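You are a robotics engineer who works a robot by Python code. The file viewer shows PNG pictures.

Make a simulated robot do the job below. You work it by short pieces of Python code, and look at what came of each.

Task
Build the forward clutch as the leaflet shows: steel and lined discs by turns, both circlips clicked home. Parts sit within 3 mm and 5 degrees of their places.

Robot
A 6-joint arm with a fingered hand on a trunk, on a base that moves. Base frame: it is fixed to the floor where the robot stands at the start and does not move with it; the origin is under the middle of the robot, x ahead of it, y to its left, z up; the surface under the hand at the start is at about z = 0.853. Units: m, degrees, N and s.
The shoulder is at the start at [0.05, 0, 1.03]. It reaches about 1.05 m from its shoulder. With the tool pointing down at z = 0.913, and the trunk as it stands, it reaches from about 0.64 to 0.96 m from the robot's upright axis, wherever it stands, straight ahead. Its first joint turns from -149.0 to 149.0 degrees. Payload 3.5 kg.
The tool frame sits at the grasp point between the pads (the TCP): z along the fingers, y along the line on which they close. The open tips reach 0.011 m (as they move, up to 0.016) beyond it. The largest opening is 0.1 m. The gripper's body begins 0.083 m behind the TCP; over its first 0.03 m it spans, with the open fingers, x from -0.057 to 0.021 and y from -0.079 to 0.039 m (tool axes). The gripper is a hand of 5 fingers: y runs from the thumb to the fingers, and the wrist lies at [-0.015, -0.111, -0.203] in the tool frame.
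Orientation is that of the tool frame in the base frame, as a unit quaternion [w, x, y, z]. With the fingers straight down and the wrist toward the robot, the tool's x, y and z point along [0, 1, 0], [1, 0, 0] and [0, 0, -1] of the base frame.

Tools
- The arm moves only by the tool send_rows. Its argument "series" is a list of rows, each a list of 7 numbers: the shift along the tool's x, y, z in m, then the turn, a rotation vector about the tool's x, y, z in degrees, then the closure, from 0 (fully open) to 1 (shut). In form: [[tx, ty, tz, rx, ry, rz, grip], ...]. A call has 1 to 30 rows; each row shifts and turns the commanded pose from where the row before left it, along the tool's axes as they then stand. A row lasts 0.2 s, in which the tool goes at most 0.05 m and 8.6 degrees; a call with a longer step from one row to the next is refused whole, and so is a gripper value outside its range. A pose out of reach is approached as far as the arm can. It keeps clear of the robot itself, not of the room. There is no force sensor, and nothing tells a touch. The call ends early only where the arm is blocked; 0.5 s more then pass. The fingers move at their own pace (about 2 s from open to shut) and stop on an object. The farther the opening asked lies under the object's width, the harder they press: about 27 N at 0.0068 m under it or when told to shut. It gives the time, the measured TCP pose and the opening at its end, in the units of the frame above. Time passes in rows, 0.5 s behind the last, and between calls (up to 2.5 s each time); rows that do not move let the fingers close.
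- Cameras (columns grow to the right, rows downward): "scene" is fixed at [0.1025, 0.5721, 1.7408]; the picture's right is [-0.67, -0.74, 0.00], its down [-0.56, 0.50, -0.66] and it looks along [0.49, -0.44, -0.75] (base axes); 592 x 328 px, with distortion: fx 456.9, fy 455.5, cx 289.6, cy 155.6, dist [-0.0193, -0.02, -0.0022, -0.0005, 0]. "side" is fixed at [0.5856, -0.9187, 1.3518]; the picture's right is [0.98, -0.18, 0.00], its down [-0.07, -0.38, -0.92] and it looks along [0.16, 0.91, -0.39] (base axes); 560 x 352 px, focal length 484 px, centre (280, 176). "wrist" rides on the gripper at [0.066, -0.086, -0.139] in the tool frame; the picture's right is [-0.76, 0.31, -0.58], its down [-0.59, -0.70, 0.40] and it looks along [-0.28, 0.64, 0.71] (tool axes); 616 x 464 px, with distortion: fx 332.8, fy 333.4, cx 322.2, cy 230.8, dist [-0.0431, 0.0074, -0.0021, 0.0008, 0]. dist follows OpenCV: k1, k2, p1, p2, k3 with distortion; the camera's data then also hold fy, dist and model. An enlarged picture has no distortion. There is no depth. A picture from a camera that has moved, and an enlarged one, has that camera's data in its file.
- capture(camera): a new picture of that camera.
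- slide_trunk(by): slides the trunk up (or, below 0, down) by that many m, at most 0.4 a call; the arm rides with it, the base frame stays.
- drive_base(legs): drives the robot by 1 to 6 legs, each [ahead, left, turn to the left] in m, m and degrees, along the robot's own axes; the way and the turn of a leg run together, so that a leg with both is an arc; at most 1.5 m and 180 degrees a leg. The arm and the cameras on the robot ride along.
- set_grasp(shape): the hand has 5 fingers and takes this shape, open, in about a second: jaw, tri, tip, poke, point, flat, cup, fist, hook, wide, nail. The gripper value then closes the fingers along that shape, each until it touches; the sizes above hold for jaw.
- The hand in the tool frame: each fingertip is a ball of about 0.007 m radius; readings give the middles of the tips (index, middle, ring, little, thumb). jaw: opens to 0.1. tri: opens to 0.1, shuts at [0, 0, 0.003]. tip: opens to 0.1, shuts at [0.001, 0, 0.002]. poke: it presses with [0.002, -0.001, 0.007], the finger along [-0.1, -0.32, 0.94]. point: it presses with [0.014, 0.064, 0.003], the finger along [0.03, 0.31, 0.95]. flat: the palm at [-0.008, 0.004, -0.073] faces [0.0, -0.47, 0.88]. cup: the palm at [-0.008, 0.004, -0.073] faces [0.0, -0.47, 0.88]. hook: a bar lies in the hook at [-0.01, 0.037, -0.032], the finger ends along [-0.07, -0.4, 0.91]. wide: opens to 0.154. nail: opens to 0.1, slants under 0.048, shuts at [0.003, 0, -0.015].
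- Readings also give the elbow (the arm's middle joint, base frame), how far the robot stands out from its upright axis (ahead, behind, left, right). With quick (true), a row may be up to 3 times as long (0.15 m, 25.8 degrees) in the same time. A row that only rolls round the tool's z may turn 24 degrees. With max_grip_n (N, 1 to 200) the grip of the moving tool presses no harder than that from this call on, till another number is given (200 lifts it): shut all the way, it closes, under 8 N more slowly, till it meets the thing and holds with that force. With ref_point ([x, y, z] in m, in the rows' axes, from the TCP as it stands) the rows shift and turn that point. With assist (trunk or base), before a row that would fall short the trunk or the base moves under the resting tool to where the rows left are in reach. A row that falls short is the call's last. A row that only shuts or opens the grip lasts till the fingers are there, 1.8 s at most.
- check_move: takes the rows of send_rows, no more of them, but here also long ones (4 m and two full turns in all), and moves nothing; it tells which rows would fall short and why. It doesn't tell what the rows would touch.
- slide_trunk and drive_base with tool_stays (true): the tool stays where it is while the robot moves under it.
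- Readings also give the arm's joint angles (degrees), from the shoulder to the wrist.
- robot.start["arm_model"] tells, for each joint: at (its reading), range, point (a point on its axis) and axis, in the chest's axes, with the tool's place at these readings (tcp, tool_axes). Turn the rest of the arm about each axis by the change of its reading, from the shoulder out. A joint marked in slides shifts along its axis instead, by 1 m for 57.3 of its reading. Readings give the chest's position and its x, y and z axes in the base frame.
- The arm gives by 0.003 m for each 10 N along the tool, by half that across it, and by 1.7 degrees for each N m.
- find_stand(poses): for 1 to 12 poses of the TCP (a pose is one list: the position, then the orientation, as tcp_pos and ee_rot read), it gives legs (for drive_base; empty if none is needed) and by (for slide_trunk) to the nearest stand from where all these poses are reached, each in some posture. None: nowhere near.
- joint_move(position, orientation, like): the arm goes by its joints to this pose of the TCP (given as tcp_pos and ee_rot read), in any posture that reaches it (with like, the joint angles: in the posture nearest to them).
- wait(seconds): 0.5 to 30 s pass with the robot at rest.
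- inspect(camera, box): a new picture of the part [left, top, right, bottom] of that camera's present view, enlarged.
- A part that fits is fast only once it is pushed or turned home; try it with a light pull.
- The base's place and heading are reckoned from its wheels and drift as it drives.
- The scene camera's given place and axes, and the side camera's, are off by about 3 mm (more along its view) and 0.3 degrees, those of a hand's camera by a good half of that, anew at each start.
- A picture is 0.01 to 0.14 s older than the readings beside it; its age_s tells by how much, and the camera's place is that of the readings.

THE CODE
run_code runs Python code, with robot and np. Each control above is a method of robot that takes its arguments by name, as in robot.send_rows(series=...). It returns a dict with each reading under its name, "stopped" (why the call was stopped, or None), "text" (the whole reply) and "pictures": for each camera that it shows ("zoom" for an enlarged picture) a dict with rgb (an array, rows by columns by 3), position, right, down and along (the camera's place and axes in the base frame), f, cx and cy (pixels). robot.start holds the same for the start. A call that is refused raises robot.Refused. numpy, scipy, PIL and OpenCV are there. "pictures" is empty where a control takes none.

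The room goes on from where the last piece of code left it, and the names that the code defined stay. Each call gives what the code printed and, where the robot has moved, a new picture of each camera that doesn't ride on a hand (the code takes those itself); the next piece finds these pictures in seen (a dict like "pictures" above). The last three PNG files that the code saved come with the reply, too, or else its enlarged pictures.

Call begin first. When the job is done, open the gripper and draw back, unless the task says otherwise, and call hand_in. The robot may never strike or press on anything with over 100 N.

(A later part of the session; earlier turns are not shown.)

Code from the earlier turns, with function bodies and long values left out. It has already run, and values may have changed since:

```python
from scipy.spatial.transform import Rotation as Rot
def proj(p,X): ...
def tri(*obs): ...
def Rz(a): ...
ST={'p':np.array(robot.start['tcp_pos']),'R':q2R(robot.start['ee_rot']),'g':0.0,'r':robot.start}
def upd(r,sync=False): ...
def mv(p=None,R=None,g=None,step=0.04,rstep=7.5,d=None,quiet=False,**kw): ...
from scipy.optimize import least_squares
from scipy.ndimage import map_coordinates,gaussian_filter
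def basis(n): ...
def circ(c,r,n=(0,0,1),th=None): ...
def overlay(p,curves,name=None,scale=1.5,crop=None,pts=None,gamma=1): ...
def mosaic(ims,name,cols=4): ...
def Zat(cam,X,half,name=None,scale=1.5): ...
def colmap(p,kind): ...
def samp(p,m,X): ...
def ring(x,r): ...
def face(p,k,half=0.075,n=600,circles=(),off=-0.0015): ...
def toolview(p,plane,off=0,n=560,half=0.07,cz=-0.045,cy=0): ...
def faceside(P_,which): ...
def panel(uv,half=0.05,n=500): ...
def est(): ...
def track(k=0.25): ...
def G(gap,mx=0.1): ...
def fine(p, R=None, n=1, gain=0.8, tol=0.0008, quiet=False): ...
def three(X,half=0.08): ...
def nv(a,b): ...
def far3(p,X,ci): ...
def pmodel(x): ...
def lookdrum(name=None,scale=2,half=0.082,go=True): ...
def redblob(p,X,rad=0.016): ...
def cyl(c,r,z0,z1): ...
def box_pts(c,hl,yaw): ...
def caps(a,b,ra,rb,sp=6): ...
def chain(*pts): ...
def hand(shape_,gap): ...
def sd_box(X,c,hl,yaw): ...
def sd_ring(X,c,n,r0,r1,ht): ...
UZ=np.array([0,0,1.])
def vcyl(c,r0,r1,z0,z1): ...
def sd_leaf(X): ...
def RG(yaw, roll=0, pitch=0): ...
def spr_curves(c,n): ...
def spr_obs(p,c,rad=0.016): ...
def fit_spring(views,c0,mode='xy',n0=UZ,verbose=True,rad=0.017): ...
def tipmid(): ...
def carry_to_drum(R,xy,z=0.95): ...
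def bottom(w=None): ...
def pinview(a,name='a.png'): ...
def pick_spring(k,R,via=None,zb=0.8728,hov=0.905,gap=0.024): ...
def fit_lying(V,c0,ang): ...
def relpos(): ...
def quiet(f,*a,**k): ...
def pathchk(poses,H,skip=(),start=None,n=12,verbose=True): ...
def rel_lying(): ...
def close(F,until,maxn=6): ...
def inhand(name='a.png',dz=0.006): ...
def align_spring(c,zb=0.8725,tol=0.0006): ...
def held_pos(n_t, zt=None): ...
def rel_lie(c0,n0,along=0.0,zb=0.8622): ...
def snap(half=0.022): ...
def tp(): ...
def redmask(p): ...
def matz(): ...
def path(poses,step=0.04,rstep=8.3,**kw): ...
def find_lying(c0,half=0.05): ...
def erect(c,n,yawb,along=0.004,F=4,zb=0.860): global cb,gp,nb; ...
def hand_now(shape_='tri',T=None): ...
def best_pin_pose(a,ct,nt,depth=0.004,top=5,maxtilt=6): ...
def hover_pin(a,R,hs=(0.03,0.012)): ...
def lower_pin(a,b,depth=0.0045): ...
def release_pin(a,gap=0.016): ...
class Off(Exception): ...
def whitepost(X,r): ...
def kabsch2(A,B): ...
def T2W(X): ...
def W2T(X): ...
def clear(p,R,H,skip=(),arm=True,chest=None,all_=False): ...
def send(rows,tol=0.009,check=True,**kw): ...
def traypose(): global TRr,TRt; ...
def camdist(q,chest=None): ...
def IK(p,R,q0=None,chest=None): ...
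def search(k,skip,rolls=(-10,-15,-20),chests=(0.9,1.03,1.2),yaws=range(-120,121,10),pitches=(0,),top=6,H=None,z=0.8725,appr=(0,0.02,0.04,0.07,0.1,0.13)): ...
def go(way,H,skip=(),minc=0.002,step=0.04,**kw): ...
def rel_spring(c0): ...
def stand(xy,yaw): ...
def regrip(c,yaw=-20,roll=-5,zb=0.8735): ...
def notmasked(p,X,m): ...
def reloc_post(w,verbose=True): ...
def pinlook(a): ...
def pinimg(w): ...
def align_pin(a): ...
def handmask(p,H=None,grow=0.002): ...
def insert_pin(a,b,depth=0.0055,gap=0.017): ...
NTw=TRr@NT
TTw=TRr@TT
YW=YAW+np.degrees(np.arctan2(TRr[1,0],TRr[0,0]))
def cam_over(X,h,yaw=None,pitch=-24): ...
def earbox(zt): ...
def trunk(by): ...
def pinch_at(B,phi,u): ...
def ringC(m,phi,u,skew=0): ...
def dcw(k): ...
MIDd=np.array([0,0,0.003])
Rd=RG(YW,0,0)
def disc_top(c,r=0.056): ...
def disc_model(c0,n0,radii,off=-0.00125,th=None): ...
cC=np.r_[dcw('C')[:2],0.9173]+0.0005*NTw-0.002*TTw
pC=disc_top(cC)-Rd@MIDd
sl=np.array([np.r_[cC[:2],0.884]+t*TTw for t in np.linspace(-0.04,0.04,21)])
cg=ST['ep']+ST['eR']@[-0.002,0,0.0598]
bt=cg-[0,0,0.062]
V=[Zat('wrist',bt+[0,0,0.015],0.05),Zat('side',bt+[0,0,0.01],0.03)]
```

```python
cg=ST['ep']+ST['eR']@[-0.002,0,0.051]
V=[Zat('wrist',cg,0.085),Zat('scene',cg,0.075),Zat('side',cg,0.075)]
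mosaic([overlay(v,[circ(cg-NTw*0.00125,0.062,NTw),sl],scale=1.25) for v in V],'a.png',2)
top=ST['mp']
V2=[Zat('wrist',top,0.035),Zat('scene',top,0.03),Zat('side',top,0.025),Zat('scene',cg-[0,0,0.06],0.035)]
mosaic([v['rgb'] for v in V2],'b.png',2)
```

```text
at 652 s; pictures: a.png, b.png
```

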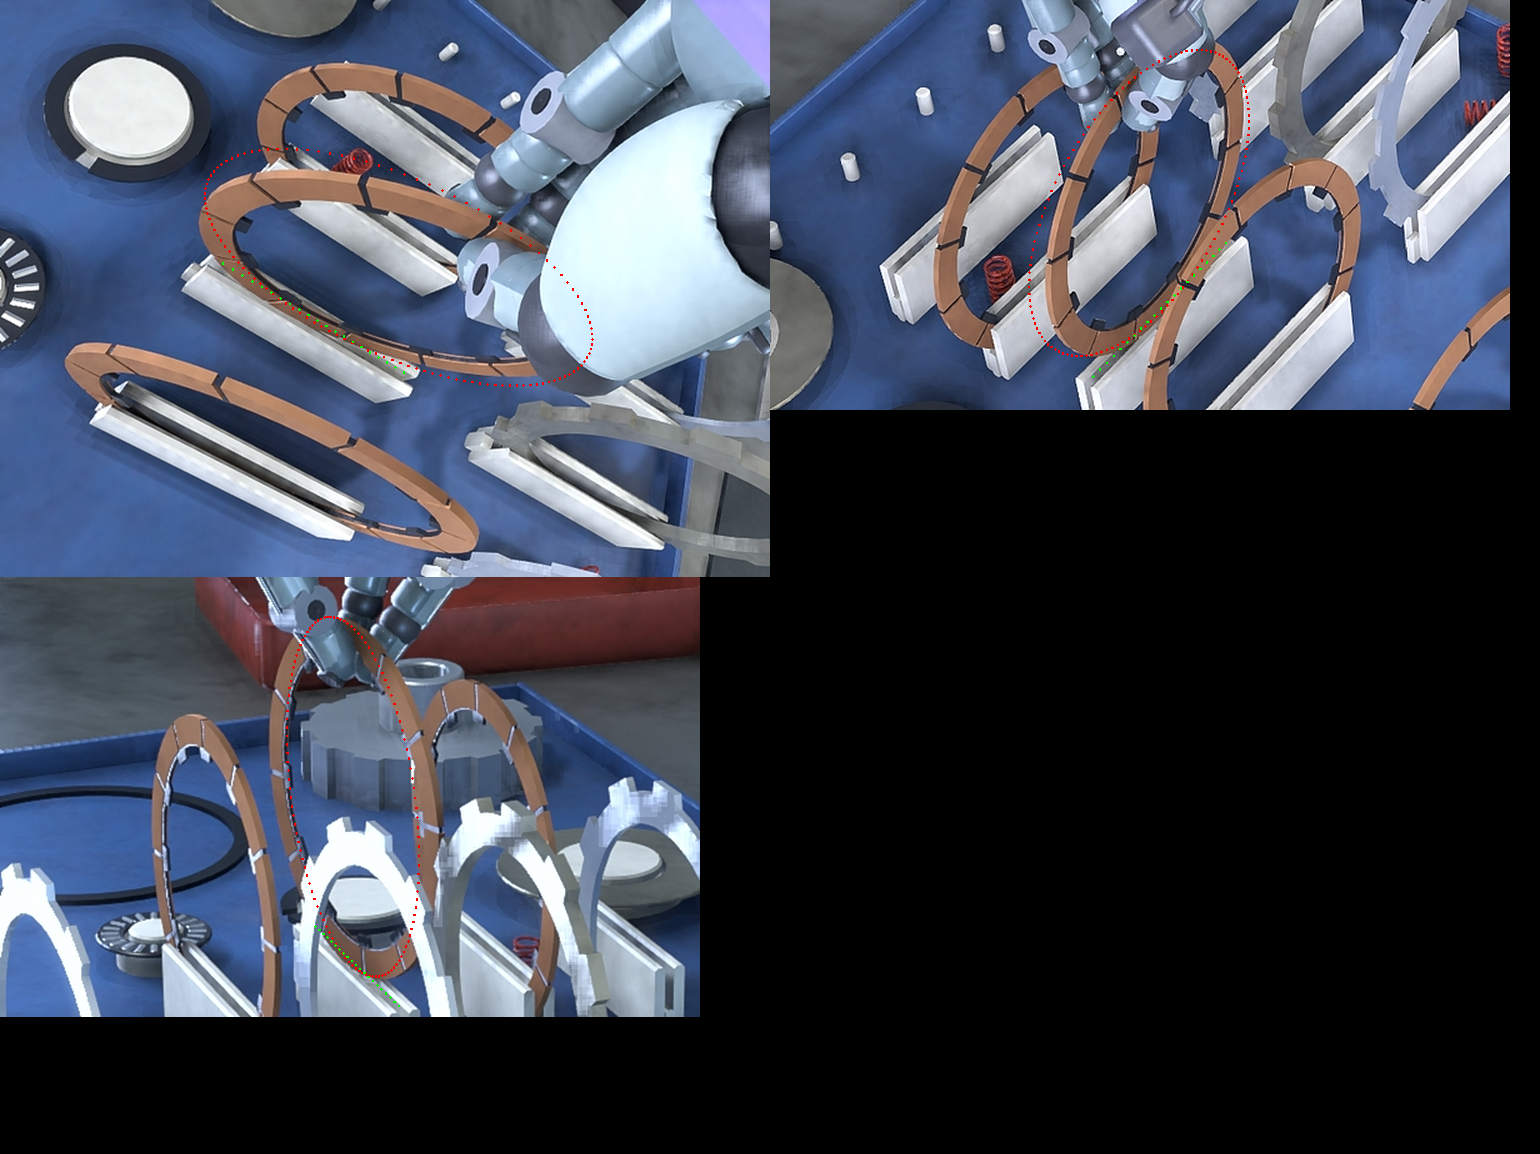

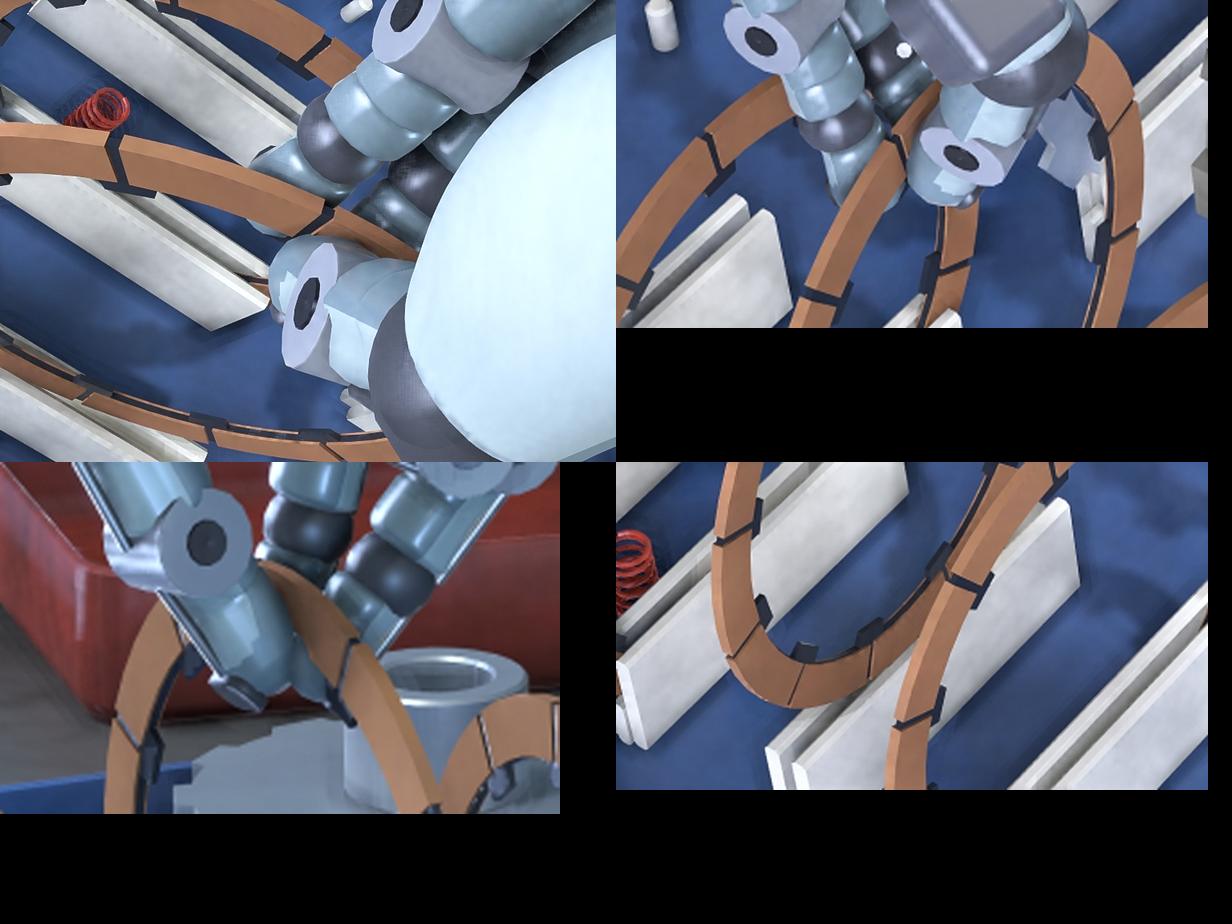

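```python
def copper(I):
    I=I.astype(np.float32);R_,G_,B_=I[...,0],I[...,1],I[...,2]
    return np.clip((R_-B_)/(R_+B_+20)*6,-0.5,1)*((G_>0.45*R_)*1.)
def ring_obs(p,c,n,r,t,w,score,inner=False,nth=180):
    th=np.linspace(0,2*np.pi,nth,endpoint=False)
    A=circ(c+n*t/2,r,n,th);B_=circ(c-n*t/2,r,n,th);ua,ub=proj(p,A),proj(p,B_);um=(ua+ub)/2
    tg=np.roll(um,-1,0)-np.roll(um,1,0);tg/=np.linalg.norm(tg,axis=1,keepdims=True);nn=np.c_[tg[:,1],-tg[:,0]]
    nn*=np.sign(((um-um.mean(0))*nn).sum(1))[:,None]
    if inner: nn=-nn
    side=np.where(((ua-ub)*nn).sum(1)>0,1,-1);uv=np.where(side[:,None]>0,ua,ub)
    if 'sc' not in p: p['sc']=gaussian_filter(score(p['rgb']),0.6)
    s=np.arange(-w-3,w+3.01,0.25);Q=uv[:,None]+s[None,:,None]*nn[:,None];H,W=p['sc'].shape
    ok=(Q[...,0].min(1)>1)&(Q[...,0].max(1)<W-2)&(Q[...,1].min(1)>1)&(Q[...,1].max(1)<H-2)
    I=map_coordinates(p['sc'],[Q[...,1],Q[...,0]],order=1,mode='nearest');D=I[:,:-10]-I[:,10:]
    k=D.argmax(1);ok&=(D.max(1)>0.6)&(k>4)&(k<D.shape[1]-5)
    e=uv+s[k+5][:,None]*nn
    return th[ok],side[ok],e[ok],nn[ok]
def fit_ring(V,c0,n0,r=0.062,t=0.0025,ws=(25,10,4,3),score=copper,free='all',verbose=True):
    c0=np.array(c0,float);n0=np.array(n0,float);a,b=basis(n0);x=np.zeros(5)
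    def un(x):
        if free=='pos': return c0+x[:3]*1e-3,n0
        n=n0+(a*x[3]+b*x[4])*0.016;return c0+x[:3]*1e-3,n/np.linalg.norm(n)
    for w in ws:
        c,n=un(x);a0,b0=basis(n);O=[(p,ring_obs(p,c,n,r,t,w,score)) for p in V]
        def f(x):
            c,n=un(x);a1=a0-n*(a0@n);a1/=np.linalg.norm(a1);b1=np.cross(n,a1);out=[x*0.01]
            for p,(th,sd_,e,nn) in O:
                if len(th): X=c+r*(np.outer(np.cos(th),a1)+np.outer(np.sin(th),b1))+np.outer(sd_,n)*t/2;out.append(((proj(p,X)-e)*nn).sum(1))
            return np.concatenate(out)
        x=least_squares(f,x,loss='cauchy',f_scale=max(0.7,w/6)).x
    c,n=un(x)
    if verbose: print('ring',c.round(4),'n',n.round(3),'pts',[len(o[0]) for p,o in O],'mad px',np.median(np.abs(f(x))).round(2))
    return c,n
def lowest(c,n,r=0.062):
    d=-UZ-n*(-UZ@n);return c+r*d/np.linalg.norm(d)
n0=Rz(7)@NTw
c,n=fit_ring(V,cg,n0)
print('yaw rel',np.degrees(np.arctan2(n[1],n[0]))-YW,'tilt',np.degrees(np.arcsin(n[2])),'lowest',lowest(c,n),(lowest(c,n)-cC)@NTw,(lowest(c,n)-cC)@TTw)
mosaic([overlay(v,[circ(c-n*0.00125,0.062,n),circ(c+n*0.00125,0.062,n)],scale=1.25) for v in V],'a.png',2)
eR=np.r_[cC[:2],0.88]-0.043*TTw;eL=np.r_[cC[:2],0.88]+0.043*TTw
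E4=[Zat('side',eR,0.018),Zat('wrist',eR,0.018),Zat('wrist',eL,0.018),Zat('scene',eL,0.025)]
mosaic([overlay(v,[sl],scale=1.25) for v in E4],'b.png',2)
```

```text
ring [0.7338 0.2151 0.9467] n [ 0.941  0.338 -0.007] pts [131, 131, 112] mad px 0.58
yaw rel 6.032810621786346 tilt -0.3920883729573967 lowest [0.7334 0.2149 0.8847] -0.0015754649266400025 -0.00230811307246977
at 652 s; pictures: a.png, b.png
```

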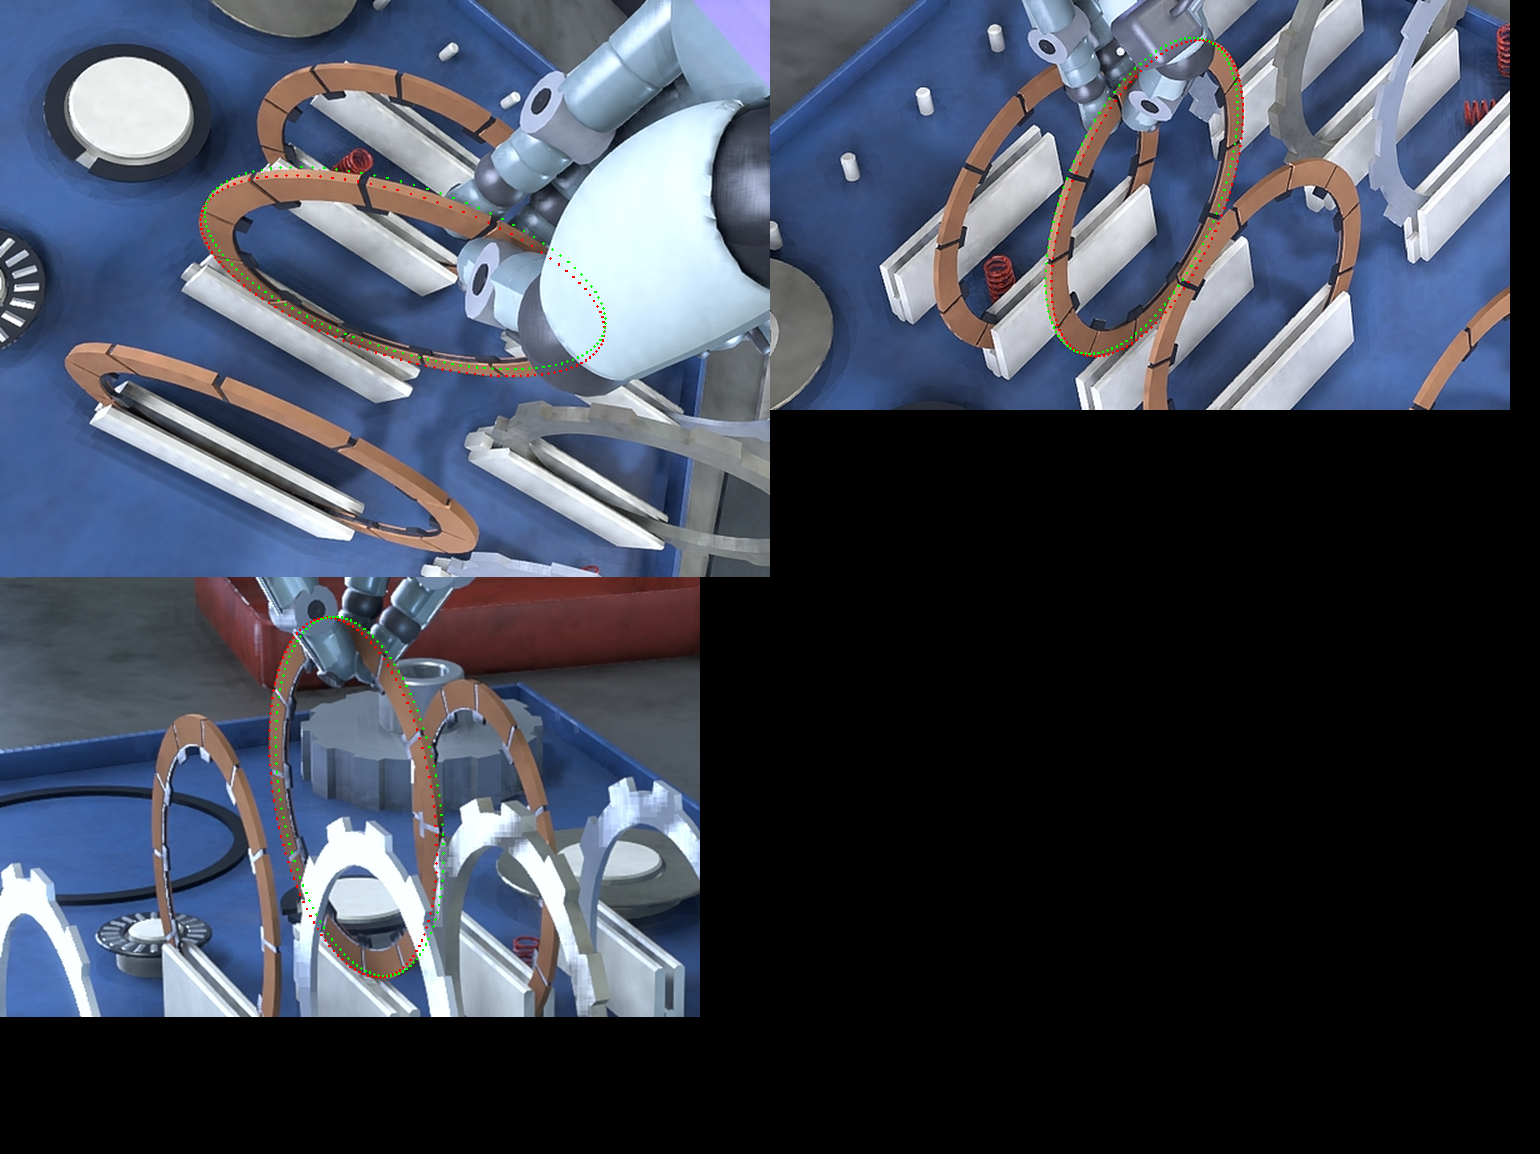

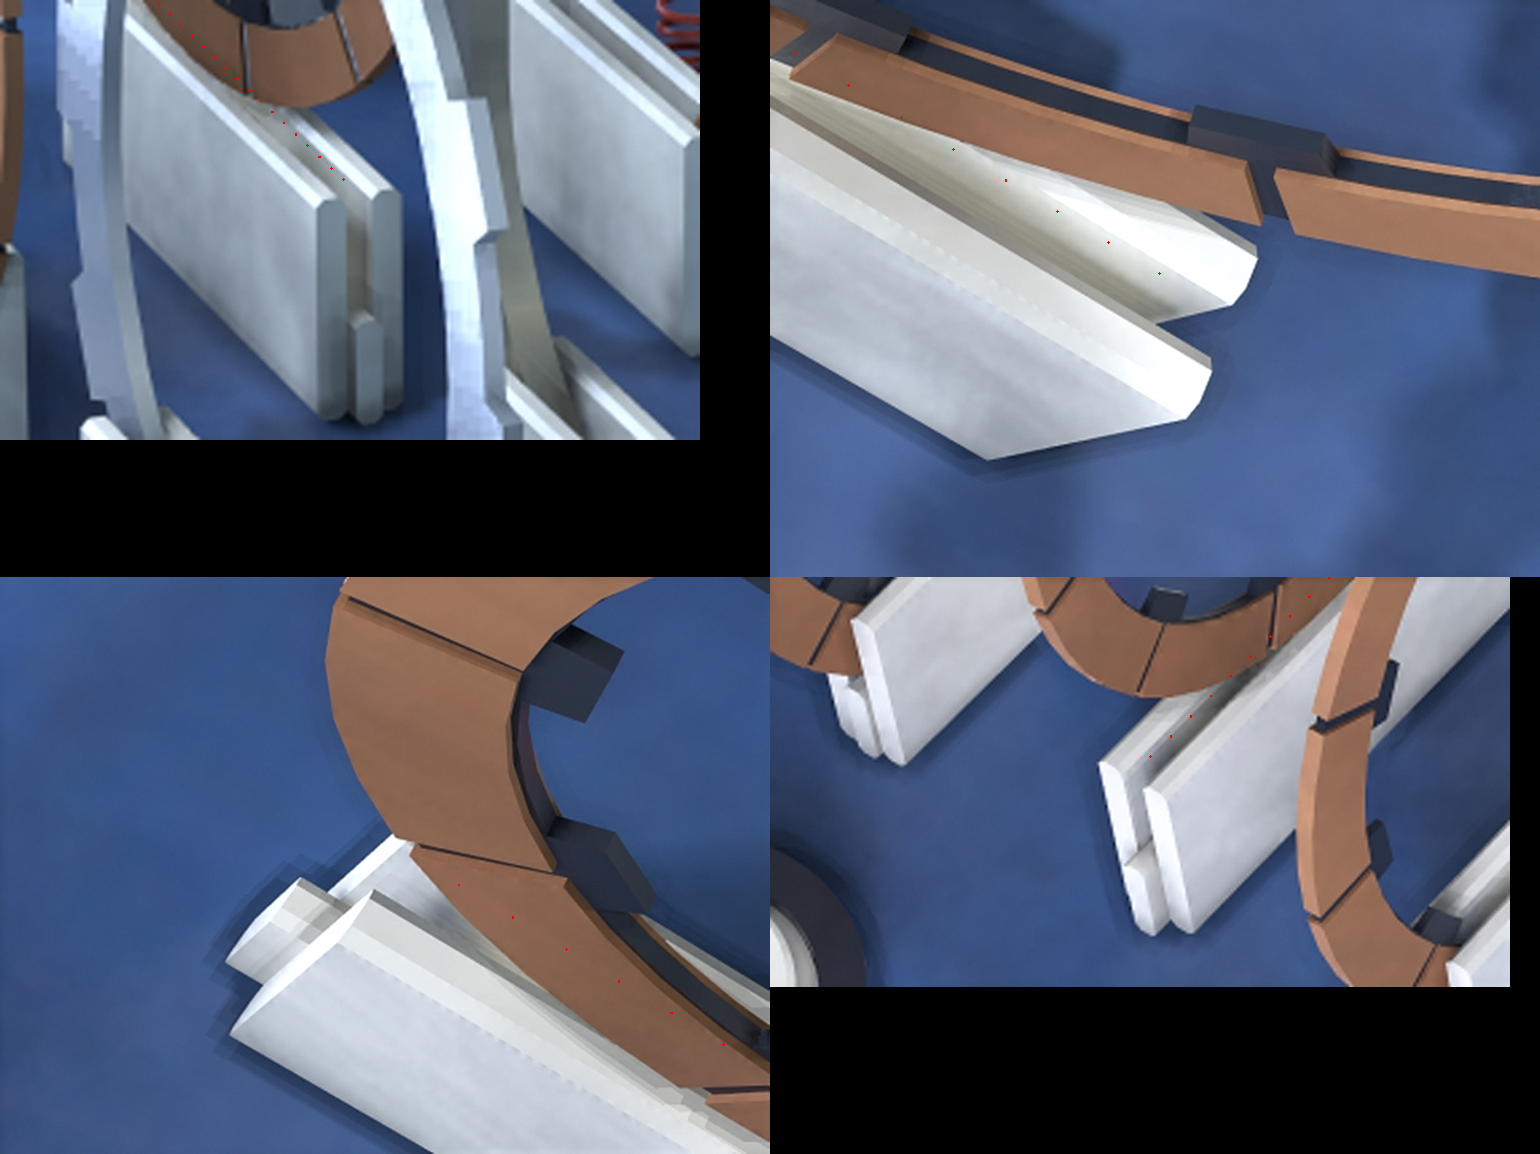

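```python
def look_ring(c0,n0,half=0.078,**kw):
    V=[Zat('wrist',c0,half+0.007),Zat('scene',c0,half),Zat('side',c0,half)]
    c,n=fit_ring(V,c0,n0,verbose=False,**kw);return c,n,V
def rel_slot(c,n,cs,r=0.062):
    b=lowest(c,n,r);print('yaw',(np.degrees(np.arctan2(n[1],n[0]))-YW).round(1),'tilt',np.degrees(np.arcsin(n[2])).round(1),'low N,T mm',np.round([(b-cs)@NTw*1000,(b-cs)@TTw*1000],1),'z',b[2].round(4),'hand z',ST['mp'][2]);return b
mv(d=[0,0,0.005],step=0.002,quiet=True);tp()
c,n,V=look_ring(c+[0,0,0.003],n);b=rel_slot(c,n,cC)
# slot from the rack's end corners
def pk(i,u,v):
    o=[(0,0),(770,0),(0,577),(770,577)][i];return E4[i],(np.array([u-o[0],v-o[1]])+.5)/1.25-.5
print(tri(pk(0,328,203),pk(1,1203,385)),tri(pk(0,385,190),pk(1,1250,275)))
for X in (tri(pk(0,328,203),pk(1,1203,385))[0],tri(pk(0,385,190),pk(1,1250,275))[0],tri(pk(2,364,912),pk(3,1158,790))[0]): print(np.round([(X-cC)@NTw*1000,(X-cC)@TTw*1000],1),X[2])
mosaic([overlay(v,[circ(c-n*0.00125,0.062,n),circ(c+n*0.00125,0.062,n)],scale=1.) for v in V],'a.png',2)
```

```text
653.5 gap 0.0 idx [7.9 2.4 1.1] thumb [-0.5 -1.3  0.1] mid [-9.4  2.7  2.4]
yaw 16.3 tilt -12.1 low N,T mm [-20.  -14.3] z 0.9014 hand z 1.0023
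(array([0.7409, 0.172 , 0.8838]), [0.0, 0.0]) (array([0.7482, 0.1738, 0.8843]), [0.0002, 0.0002])
[ -4.4 -45.8] 0.8838453992213254
[  3.  -45.8] 0.884274429912734
[-4.8 44.1] 0.8848119649759246
at 653 s; pictures: scene, side, a.png
```

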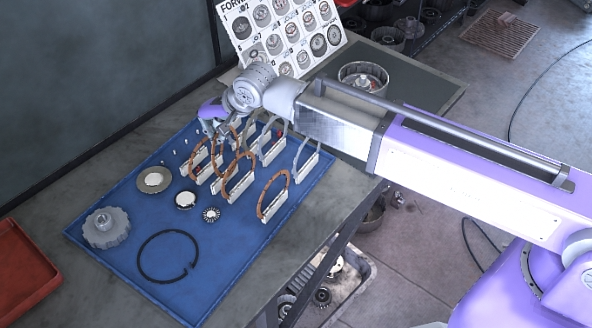

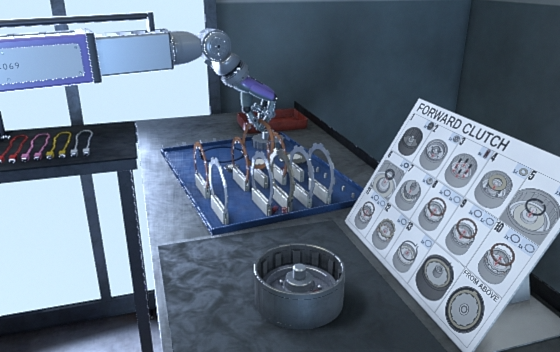

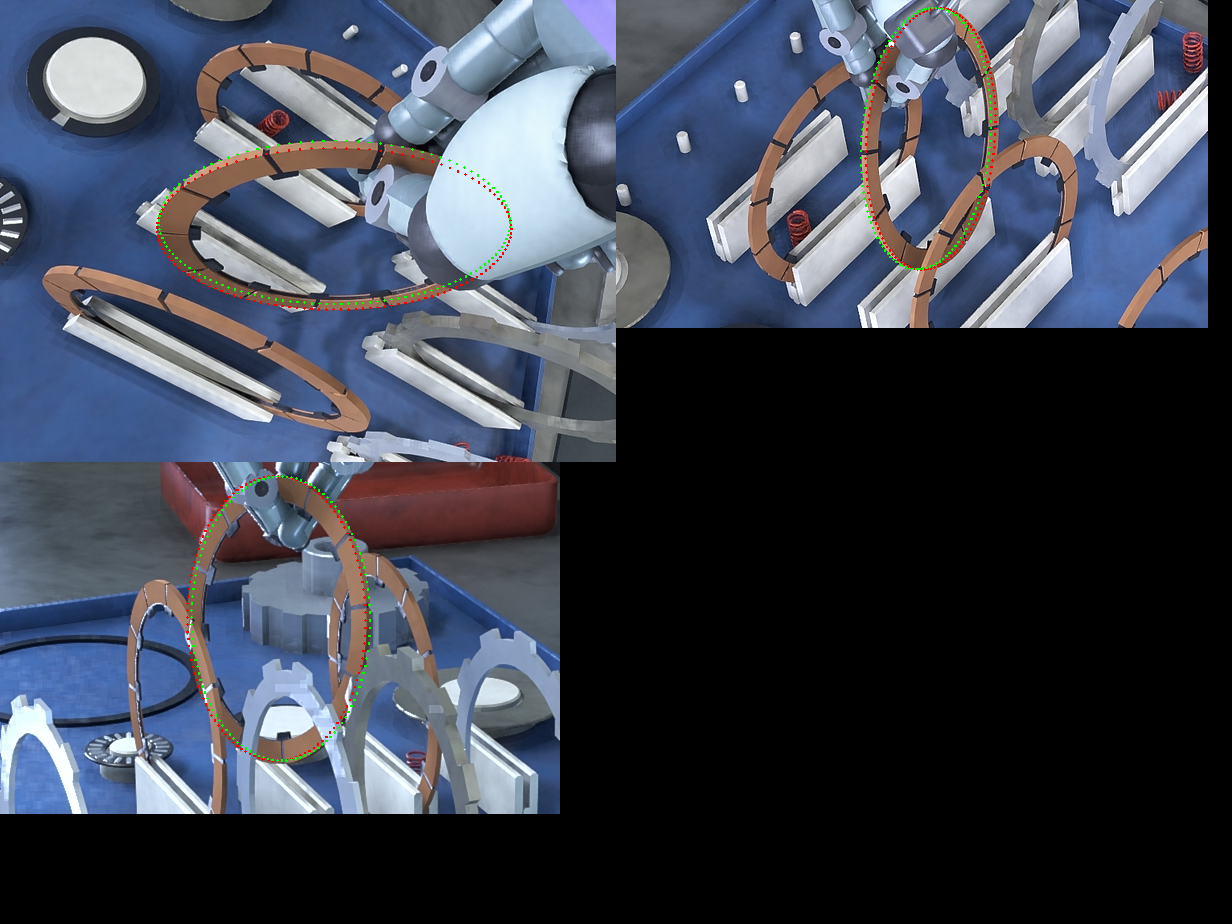

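```python
cS=cC-0.0008*NTw-0.0008*TTw
upd(robot.wait(seconds=1.5));tp()
c,n,V=look_ring(c,n);b=rel_slot(c,n,cS)
print('in tool',ST['mR'].T@(c-ST['mp']),ST['mR'].T@n)
top=ST['mp']+[0,0,0.01]
V2=[Zat('wrist',top,0.035),Zat('scene',top,0.03),Zat('side',top,0.03)]
mosaic([overlay(V[0],[circ(c-n*0.00125,0.062,n),circ(c+n*0.00125,0.062,n)],scale=1.)]+[v['rgb'] for v in V2],'a.png',2)
```

```text
655.0 gap 0.0 idx [ 7.7  0.6 -0.1] thumb [-1.2  0.3  0.2] mid [-9.9  2.1  1.7]
yaw 13.8 tilt -14.9 low N,T mm [-25.3 -13.6] z 0.9037 hand z 1.0022
in tool [-0.0132 -0.0116  0.0385] [0.2307 0.9389 0.2556]
at 655 s; pictures: scene, side, a.png
```

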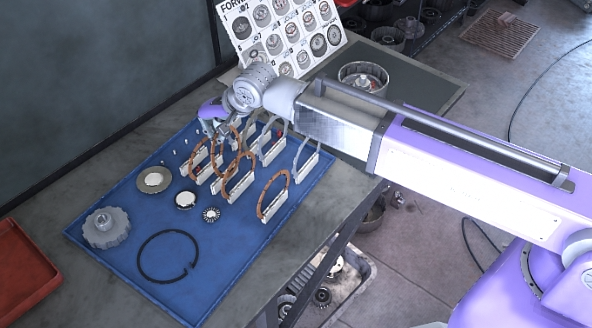

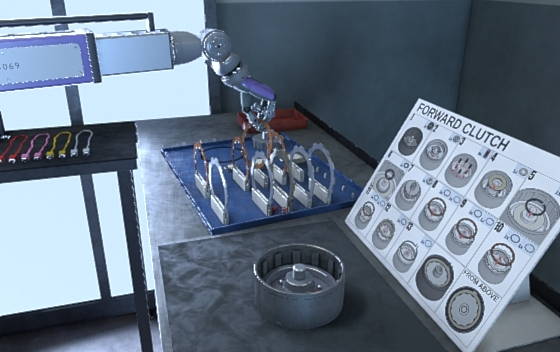

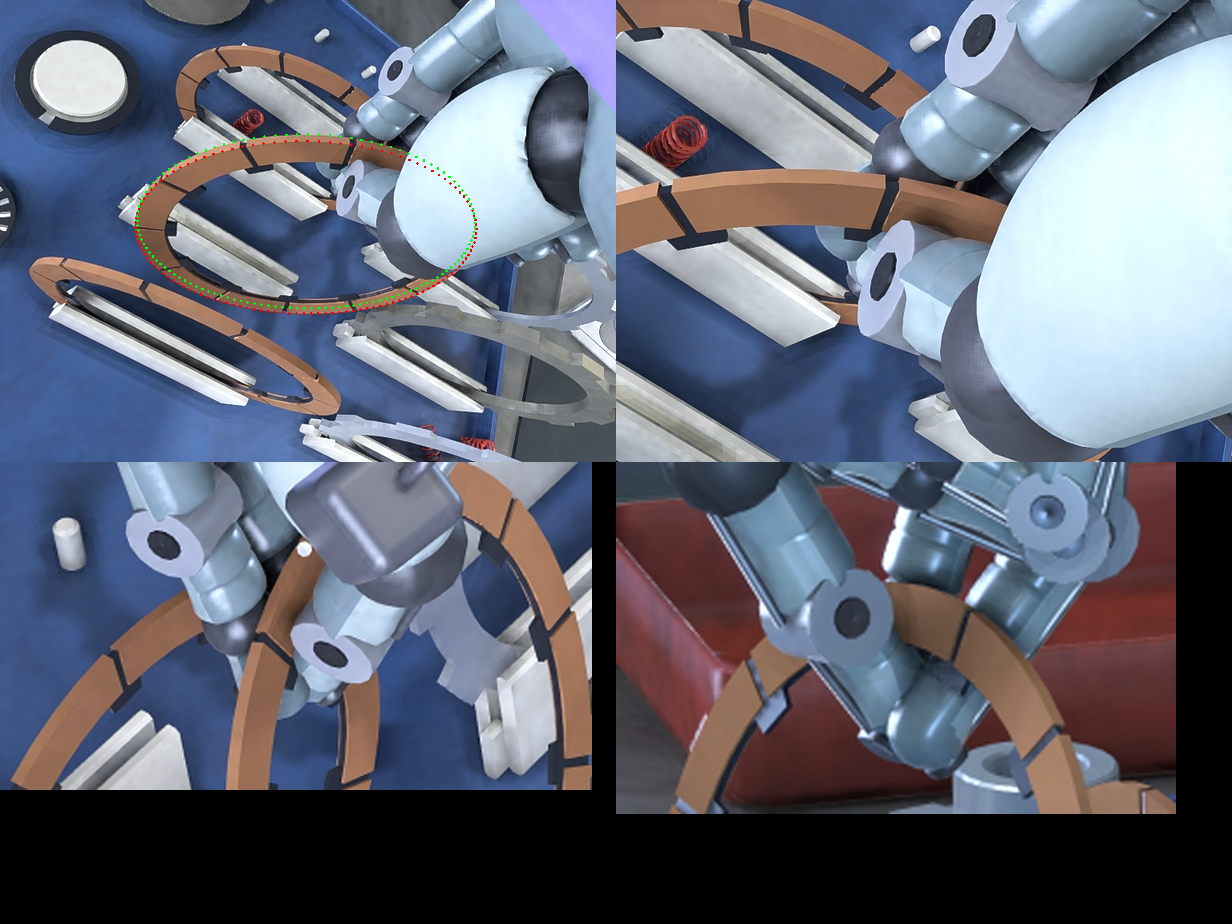

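```python
def rot_to(a,b):
    v=np.cross(a,b);s=np.linalg.norm(v)
    return np.eye(3) if s<1e-9 else Rot.from_rotvec(v/s*np.arctan2(s,a@b)).as_matrix()
def ring_to(c,n,ctar,ntar,gain=1,**kw):
    Q=rot_to(n,ntar);Q=Rot.from_rotvec(Rot.from_matrix(Q).as_rotvec()*gain).as_matrix()
    return c+(ctar-c)*gain+Q@(ST['p']-c),Q@ST['R']
ctar=np.r_[cS[:2],0.8845+0.062+0.012]
p1,R1=ring_to(c,n,ctar,NTw);Hn=hand_now()
print(p1,clear(p1,R1,Hn,skip=('L4',),all_=True),clear(p1-[0,0,0.03],R1,Hn,skip=('L4',),all_=True),IK(p1,R1,ST['r']['joint angles']))
mv(p1,R1,step=0.006,rstep=3);upd(robot.wait(seconds=0.8));tp()
c,n,V=look_ring(ctar,NTw);b=rel_slot(c,n,cS)
mosaic([overlay(v,[circ(c-n*0.00125,0.062,n),circ(c+n*0.00125,0.062,n)],scale=1.) for v in V],'a.png',2)
```

```text
[0.7342 0.2285 0.9985] [(0.0392, 'L2', (0, -15, -22)), (0.0392, 'L3', (8, 1, 0)), (0.0831, 'E', (-48, 14, -47)), (0.0921, 'S2', (-48, 14, -47))] [(0.0165, 'L2', (0, -24, -38)), (0.0269, 'L3', (-10, 23, -23)), (0.0615, 'E', (-48, 14, -47)), (0.0727, 'S2', (-48, 14, -47))] (array([-21.6,  87.2,   0. ,   4.8, -24.6, -39.6,  34.2]), True)
t 656.7 tcp [0.734  0.2286 0.9988] err mm [-0.2  0.1  0.3] rot err [-0.  -0.1  0.1] gap 0.0 J [-21.4, 87.2, 0.0, 4.8, -24.6, -39.4, 34.1] stopped None
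657.5 gap 0.0 idx [ 7.7  0.6 -0.1] thumb [-1.2  0.3  0.2] mid [-9.9  2.1  1.7]
yaw 0.3 tilt -0.8 low N,T mm [-2.   1.7] z 0.8969 hand z 0.9989
at 657 s; pictures: scene, side, a.png
```

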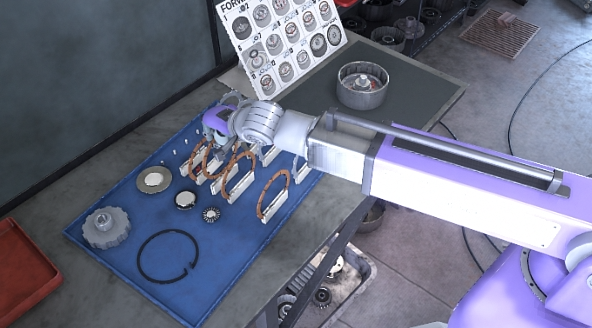

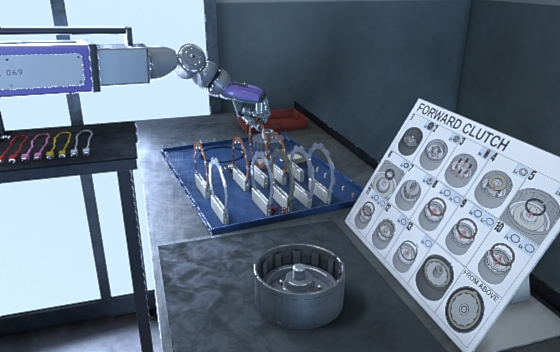

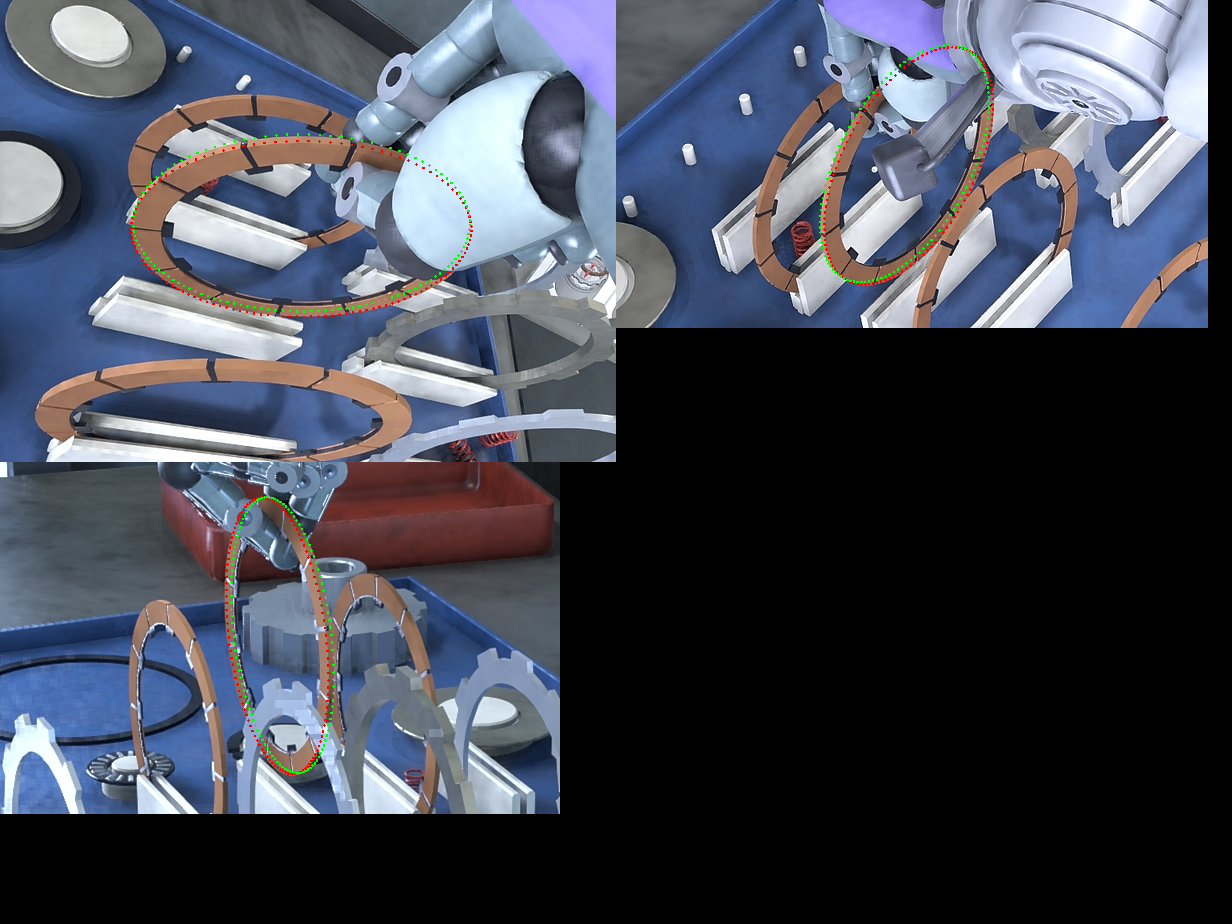

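```python
def look_low(c,n,r=0.062,**kw):
    b=lowest(c,n,r)
    V=[Zat('wrist',c,0.085),Zat('scene',c,0.078),Zat('side',c,0.075),Zat('side',b+[0,0,0.015],0.028),Zat('wrist',b+[0,0,0.01],0.04)]
    c,n=fit_ring(V[:3],c,n,verbose=False,r=r,**kw);c,n=fit_ring(V,c,n,verbose=False,ws=(8,4,3),r=r,**kw);return c,n,V
mv(d=0.0015*NTw-0.001*TTw+[0,0,-0.0105],step=0.003,quiet=True)
c,n,V=look_low(c-[0,0,0.0105],n);b=rel_slot(c,n,cS)
for i in range(5):
    e=(b-cS)@NTw
    if abs(e)<0.00025: break
    mv(d=-e*0.7*NTw,quiet=True);c,n,V=look_low(c,n);b=rel_slot(c,n,cS)
def slot_curves(cs,z=0.8845):
    return [np.array([np.r_[cs[:2],z]+t*TTw+s*NTw for t in np.linspace(-0.046,0.046,47)]) for s in (-0.00175,0.00175)]
mosaic([overlay(v,[circ(c-n*0.00125,0.062,n),circ(c+n*0.00125,0.062,n)]+slot_curves(cS),scale=1.25) for v in V[3:]],'a.png',2)
```

```text
yaw 0.6 tilt -0.1 low N,T mm [0.8 3.6] z 0.8855 hand z 0.987
yaw 1.3 tilt -0.9 low N,T mm [-2.4  9.4] z 0.8866 hand z 0.9895
yaw -0.9 tilt -1.2 low N,T mm [-1.2 13.4] z 0.8853 hand z 0.9895
yaw -0.9 tilt -1.5 low N,T mm [-0.6 12.7] z 0.8859 hand z 0.9893
yaw -0.6 tilt -0.9 low N,T mm [ 0.5 13.4] z 0.8871 hand z 0.9888
yaw -0.2 tilt -1.1 low N,T mm [-0.9 13.9] z 0.8876 hand z 0.9892
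at 662 s; pictures: scene, side, a.png
```

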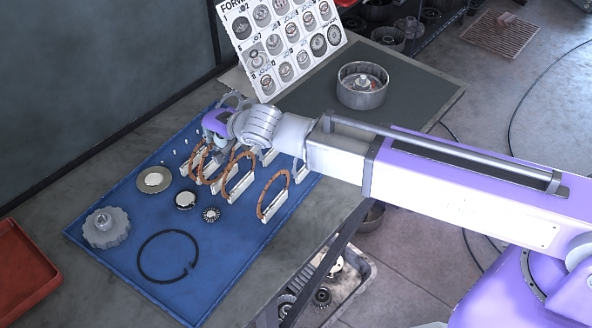

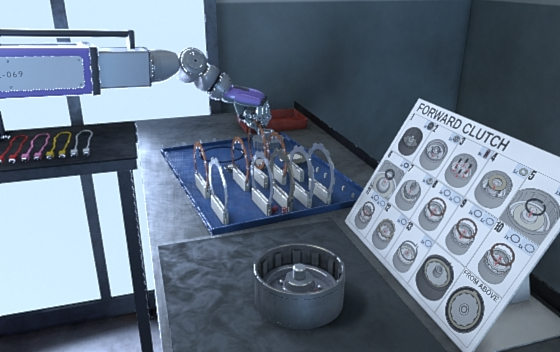

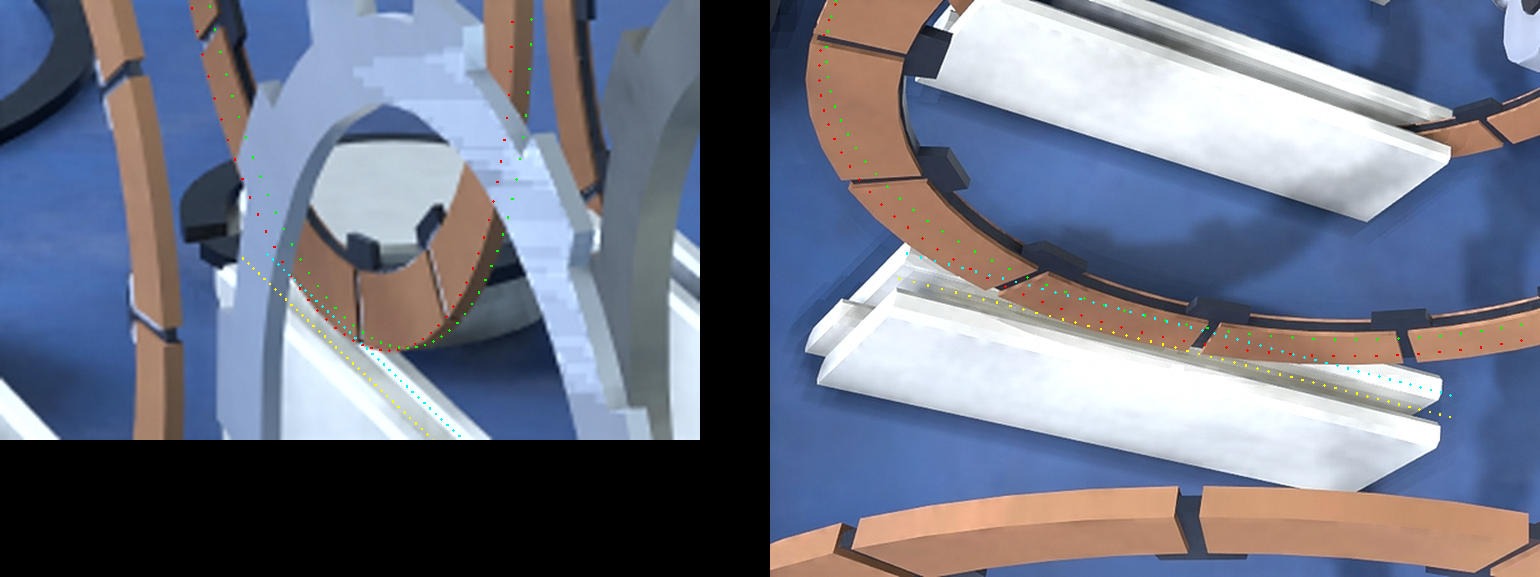

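```python
def fixedfit(c,n,r=0.062,**kw):
    V=[Zat('scene',c,0.072),Zat('side',c,0.07)]
    c,n=fit_ring(V,c,n,verbose=False,r=r,**kw);return c,n,V
ims=[]
for k in ('L2','L3'):
    ck,nk,V=fixedfit(dcw(k)-[0,0,0.001],NTw,ws=(10,4,3));print(k,end=' ');bk=rel_slot(ck,nk,cS)
    X=ck+(0.87-ck[2])/(bk[2]-ck[2])*(bk-ck);print('   N at z=.87',((X-cS)@NTw*1000).round(2))
    ims+=[overlay(v,[circ(ck-nk*0.00125,0.062,nk),circ(ck+nk*0.00125,0.062,nk)],scale=1.25) for v in V]
for i in range(2):
    c,n,V=fixedfit(c,n,ws=(10,4,3));b=rel_slot(c,n,cS)
ims+=[overlay(v,[circ(c-n*0.00125,0.062,n),circ(c+n*0.00125,0.062,n)],scale=1.25) for v in V]
mosaic(ims,'a.png',2)
```

```text
L2 yaw -0.2 tilt 0.0 low N,T mm [-50.3   2.3] z 0.8556 hand z 0.9892
   N at z=.87 -50.28
L3 yaw -0.0 tilt 0.0 low N,T mm [49.9  2.3] z 0.8554 hand z 0.9892
   N at z=.87 49.88
yaw -0.3 tilt -1.3 low N,T mm [-1.2 14.3] z 0.8885 hand z 0.9892
yaw -0.3 tilt -1.3 low N,T mm [-1.  14.2] z 0.8882 hand z 0.9892
at 662 s; pictures: a.png
```

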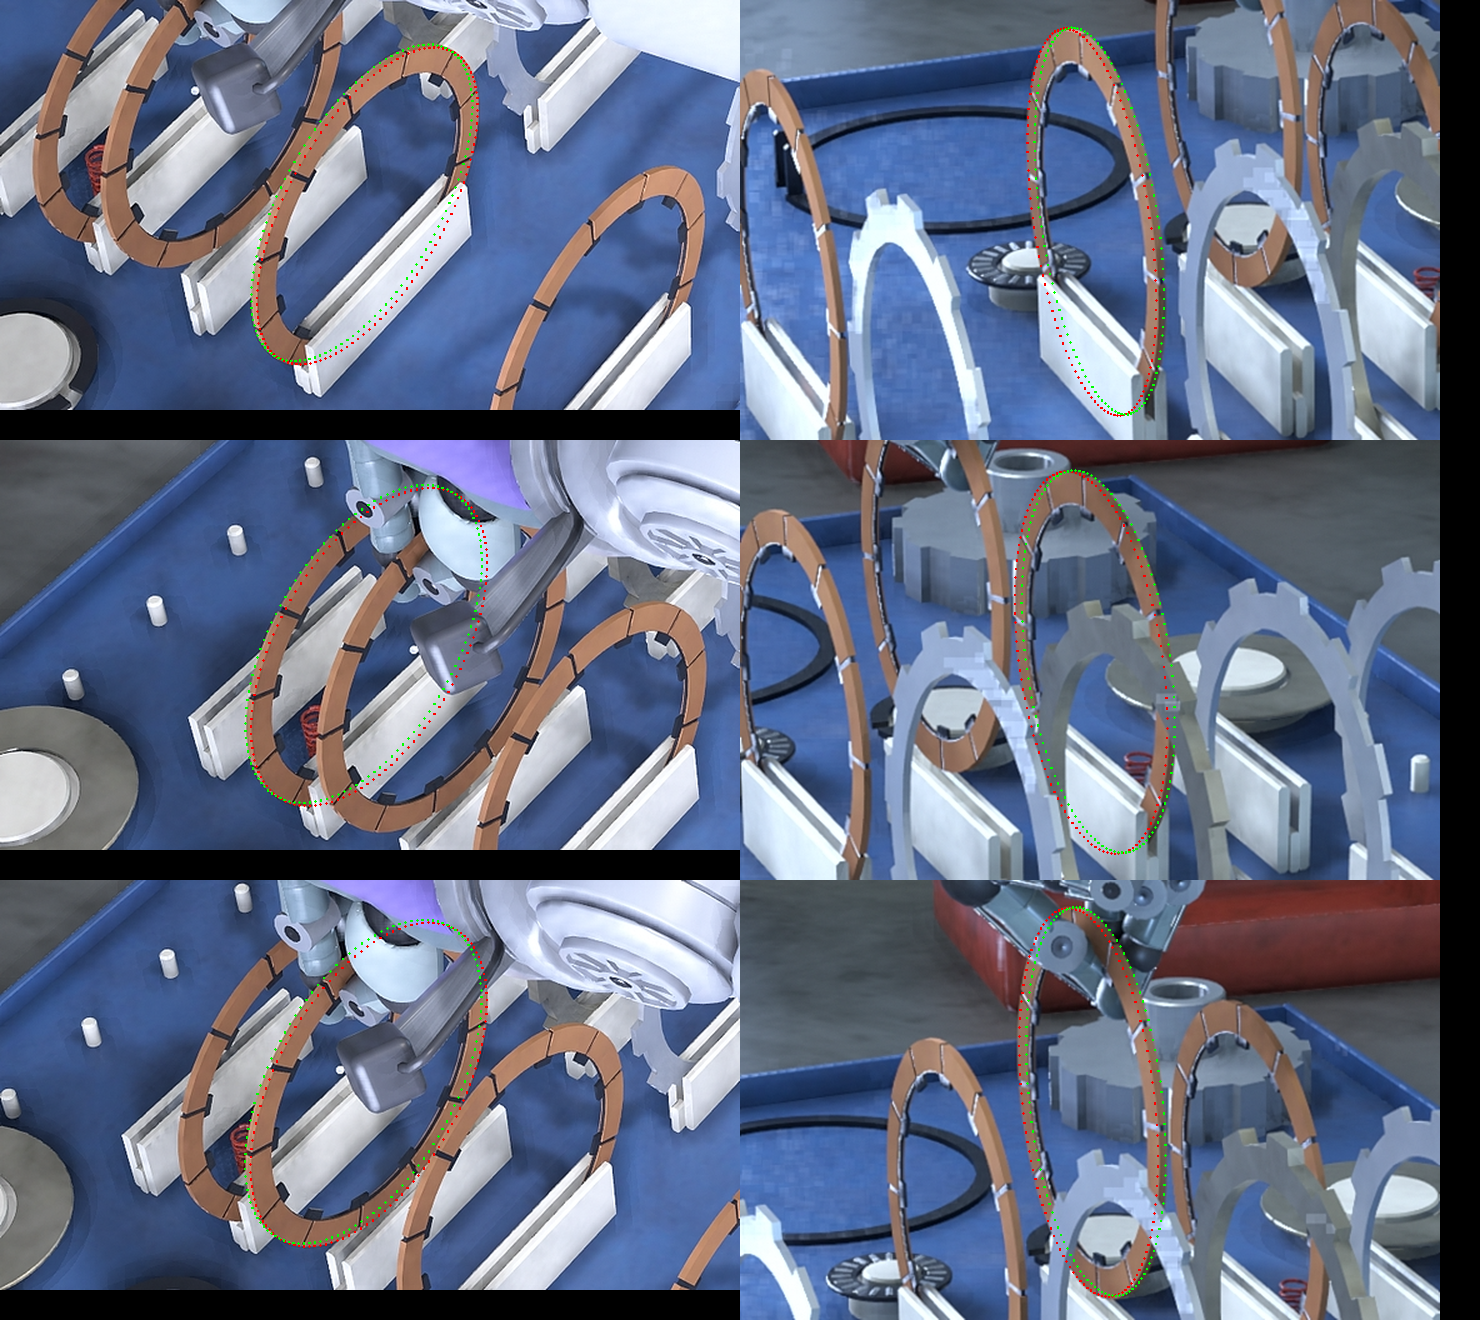

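```python
cS=cS-0.0002*NTw+0.0023*TTw
def servo_slot(c,n,cs,zt,r=0.062,tolN=0.0003,it=8,**kw):
    for i in range(it):
        c,n,V=fixedfit(c,n,r=r,ws=(10,4,3),**kw);b=rel_slot(c,n,cs,r);e=cs-b;eN,eT,eZ=e@NTw,e@TTw,zt-b[2]
        if abs(eN)<tolN and abs(eT)<0.003 and abs(eZ)<0.0007: return c,n,True
        d=eN*0.7*NTw+(eT*TTw if abs(eT)>0.002 else 0)+UZ*eZ*0.7
        mv(d=d,step=0.004,quiet=True);c=c+d
    return c,n,False
c,n,ok=servo_slot(c,n,cS,0.8868);print(ok)
if ok:
    mv(d=[0,0,-0.003],step=0.0015,quiet=True);c,n,V=fixedfit(c-[0,0,0.002],n,ws=(10,4,3));b=rel_slot(c,n,cS)
    Zat('side',b+[0,0,0.01],0.028,'a.png');Zat('wrist',b+[0,0,0.01],0.04,'b.png')
```

```text
yaw -0.3 tilt -1.3 low N,T mm [-0.9 12. ] z 0.8884 hand z 0.9892
yaw -0.5 tilt -0.4 low N,T mm [ 2.2 -0.2] z 0.8863 hand z 0.9884
yaw -0.4 tilt -0.8 low N,T mm [ 0.4 -1.1] z 0.887 hand z 0.9896
yaw -0.3 tilt -1.2 low N,T mm [-0.7 -1. ] z 0.8862 hand z 0.9872
yaw -0.3 tilt -1.1 low N,T mm [-0.5 -0.8] z 0.8858 hand z 0.9872
yaw -0.3 tilt -0.8 low N,T mm [ 0.1 -0.3] z 0.8871 hand z 0.9881
True
yaw -0.4 tilt -0.7 low N,T mm [ 0.5 -1. ] z 0.885 hand z 0.986
at 665 s; pictures: scene, side, a.png, b.png
```

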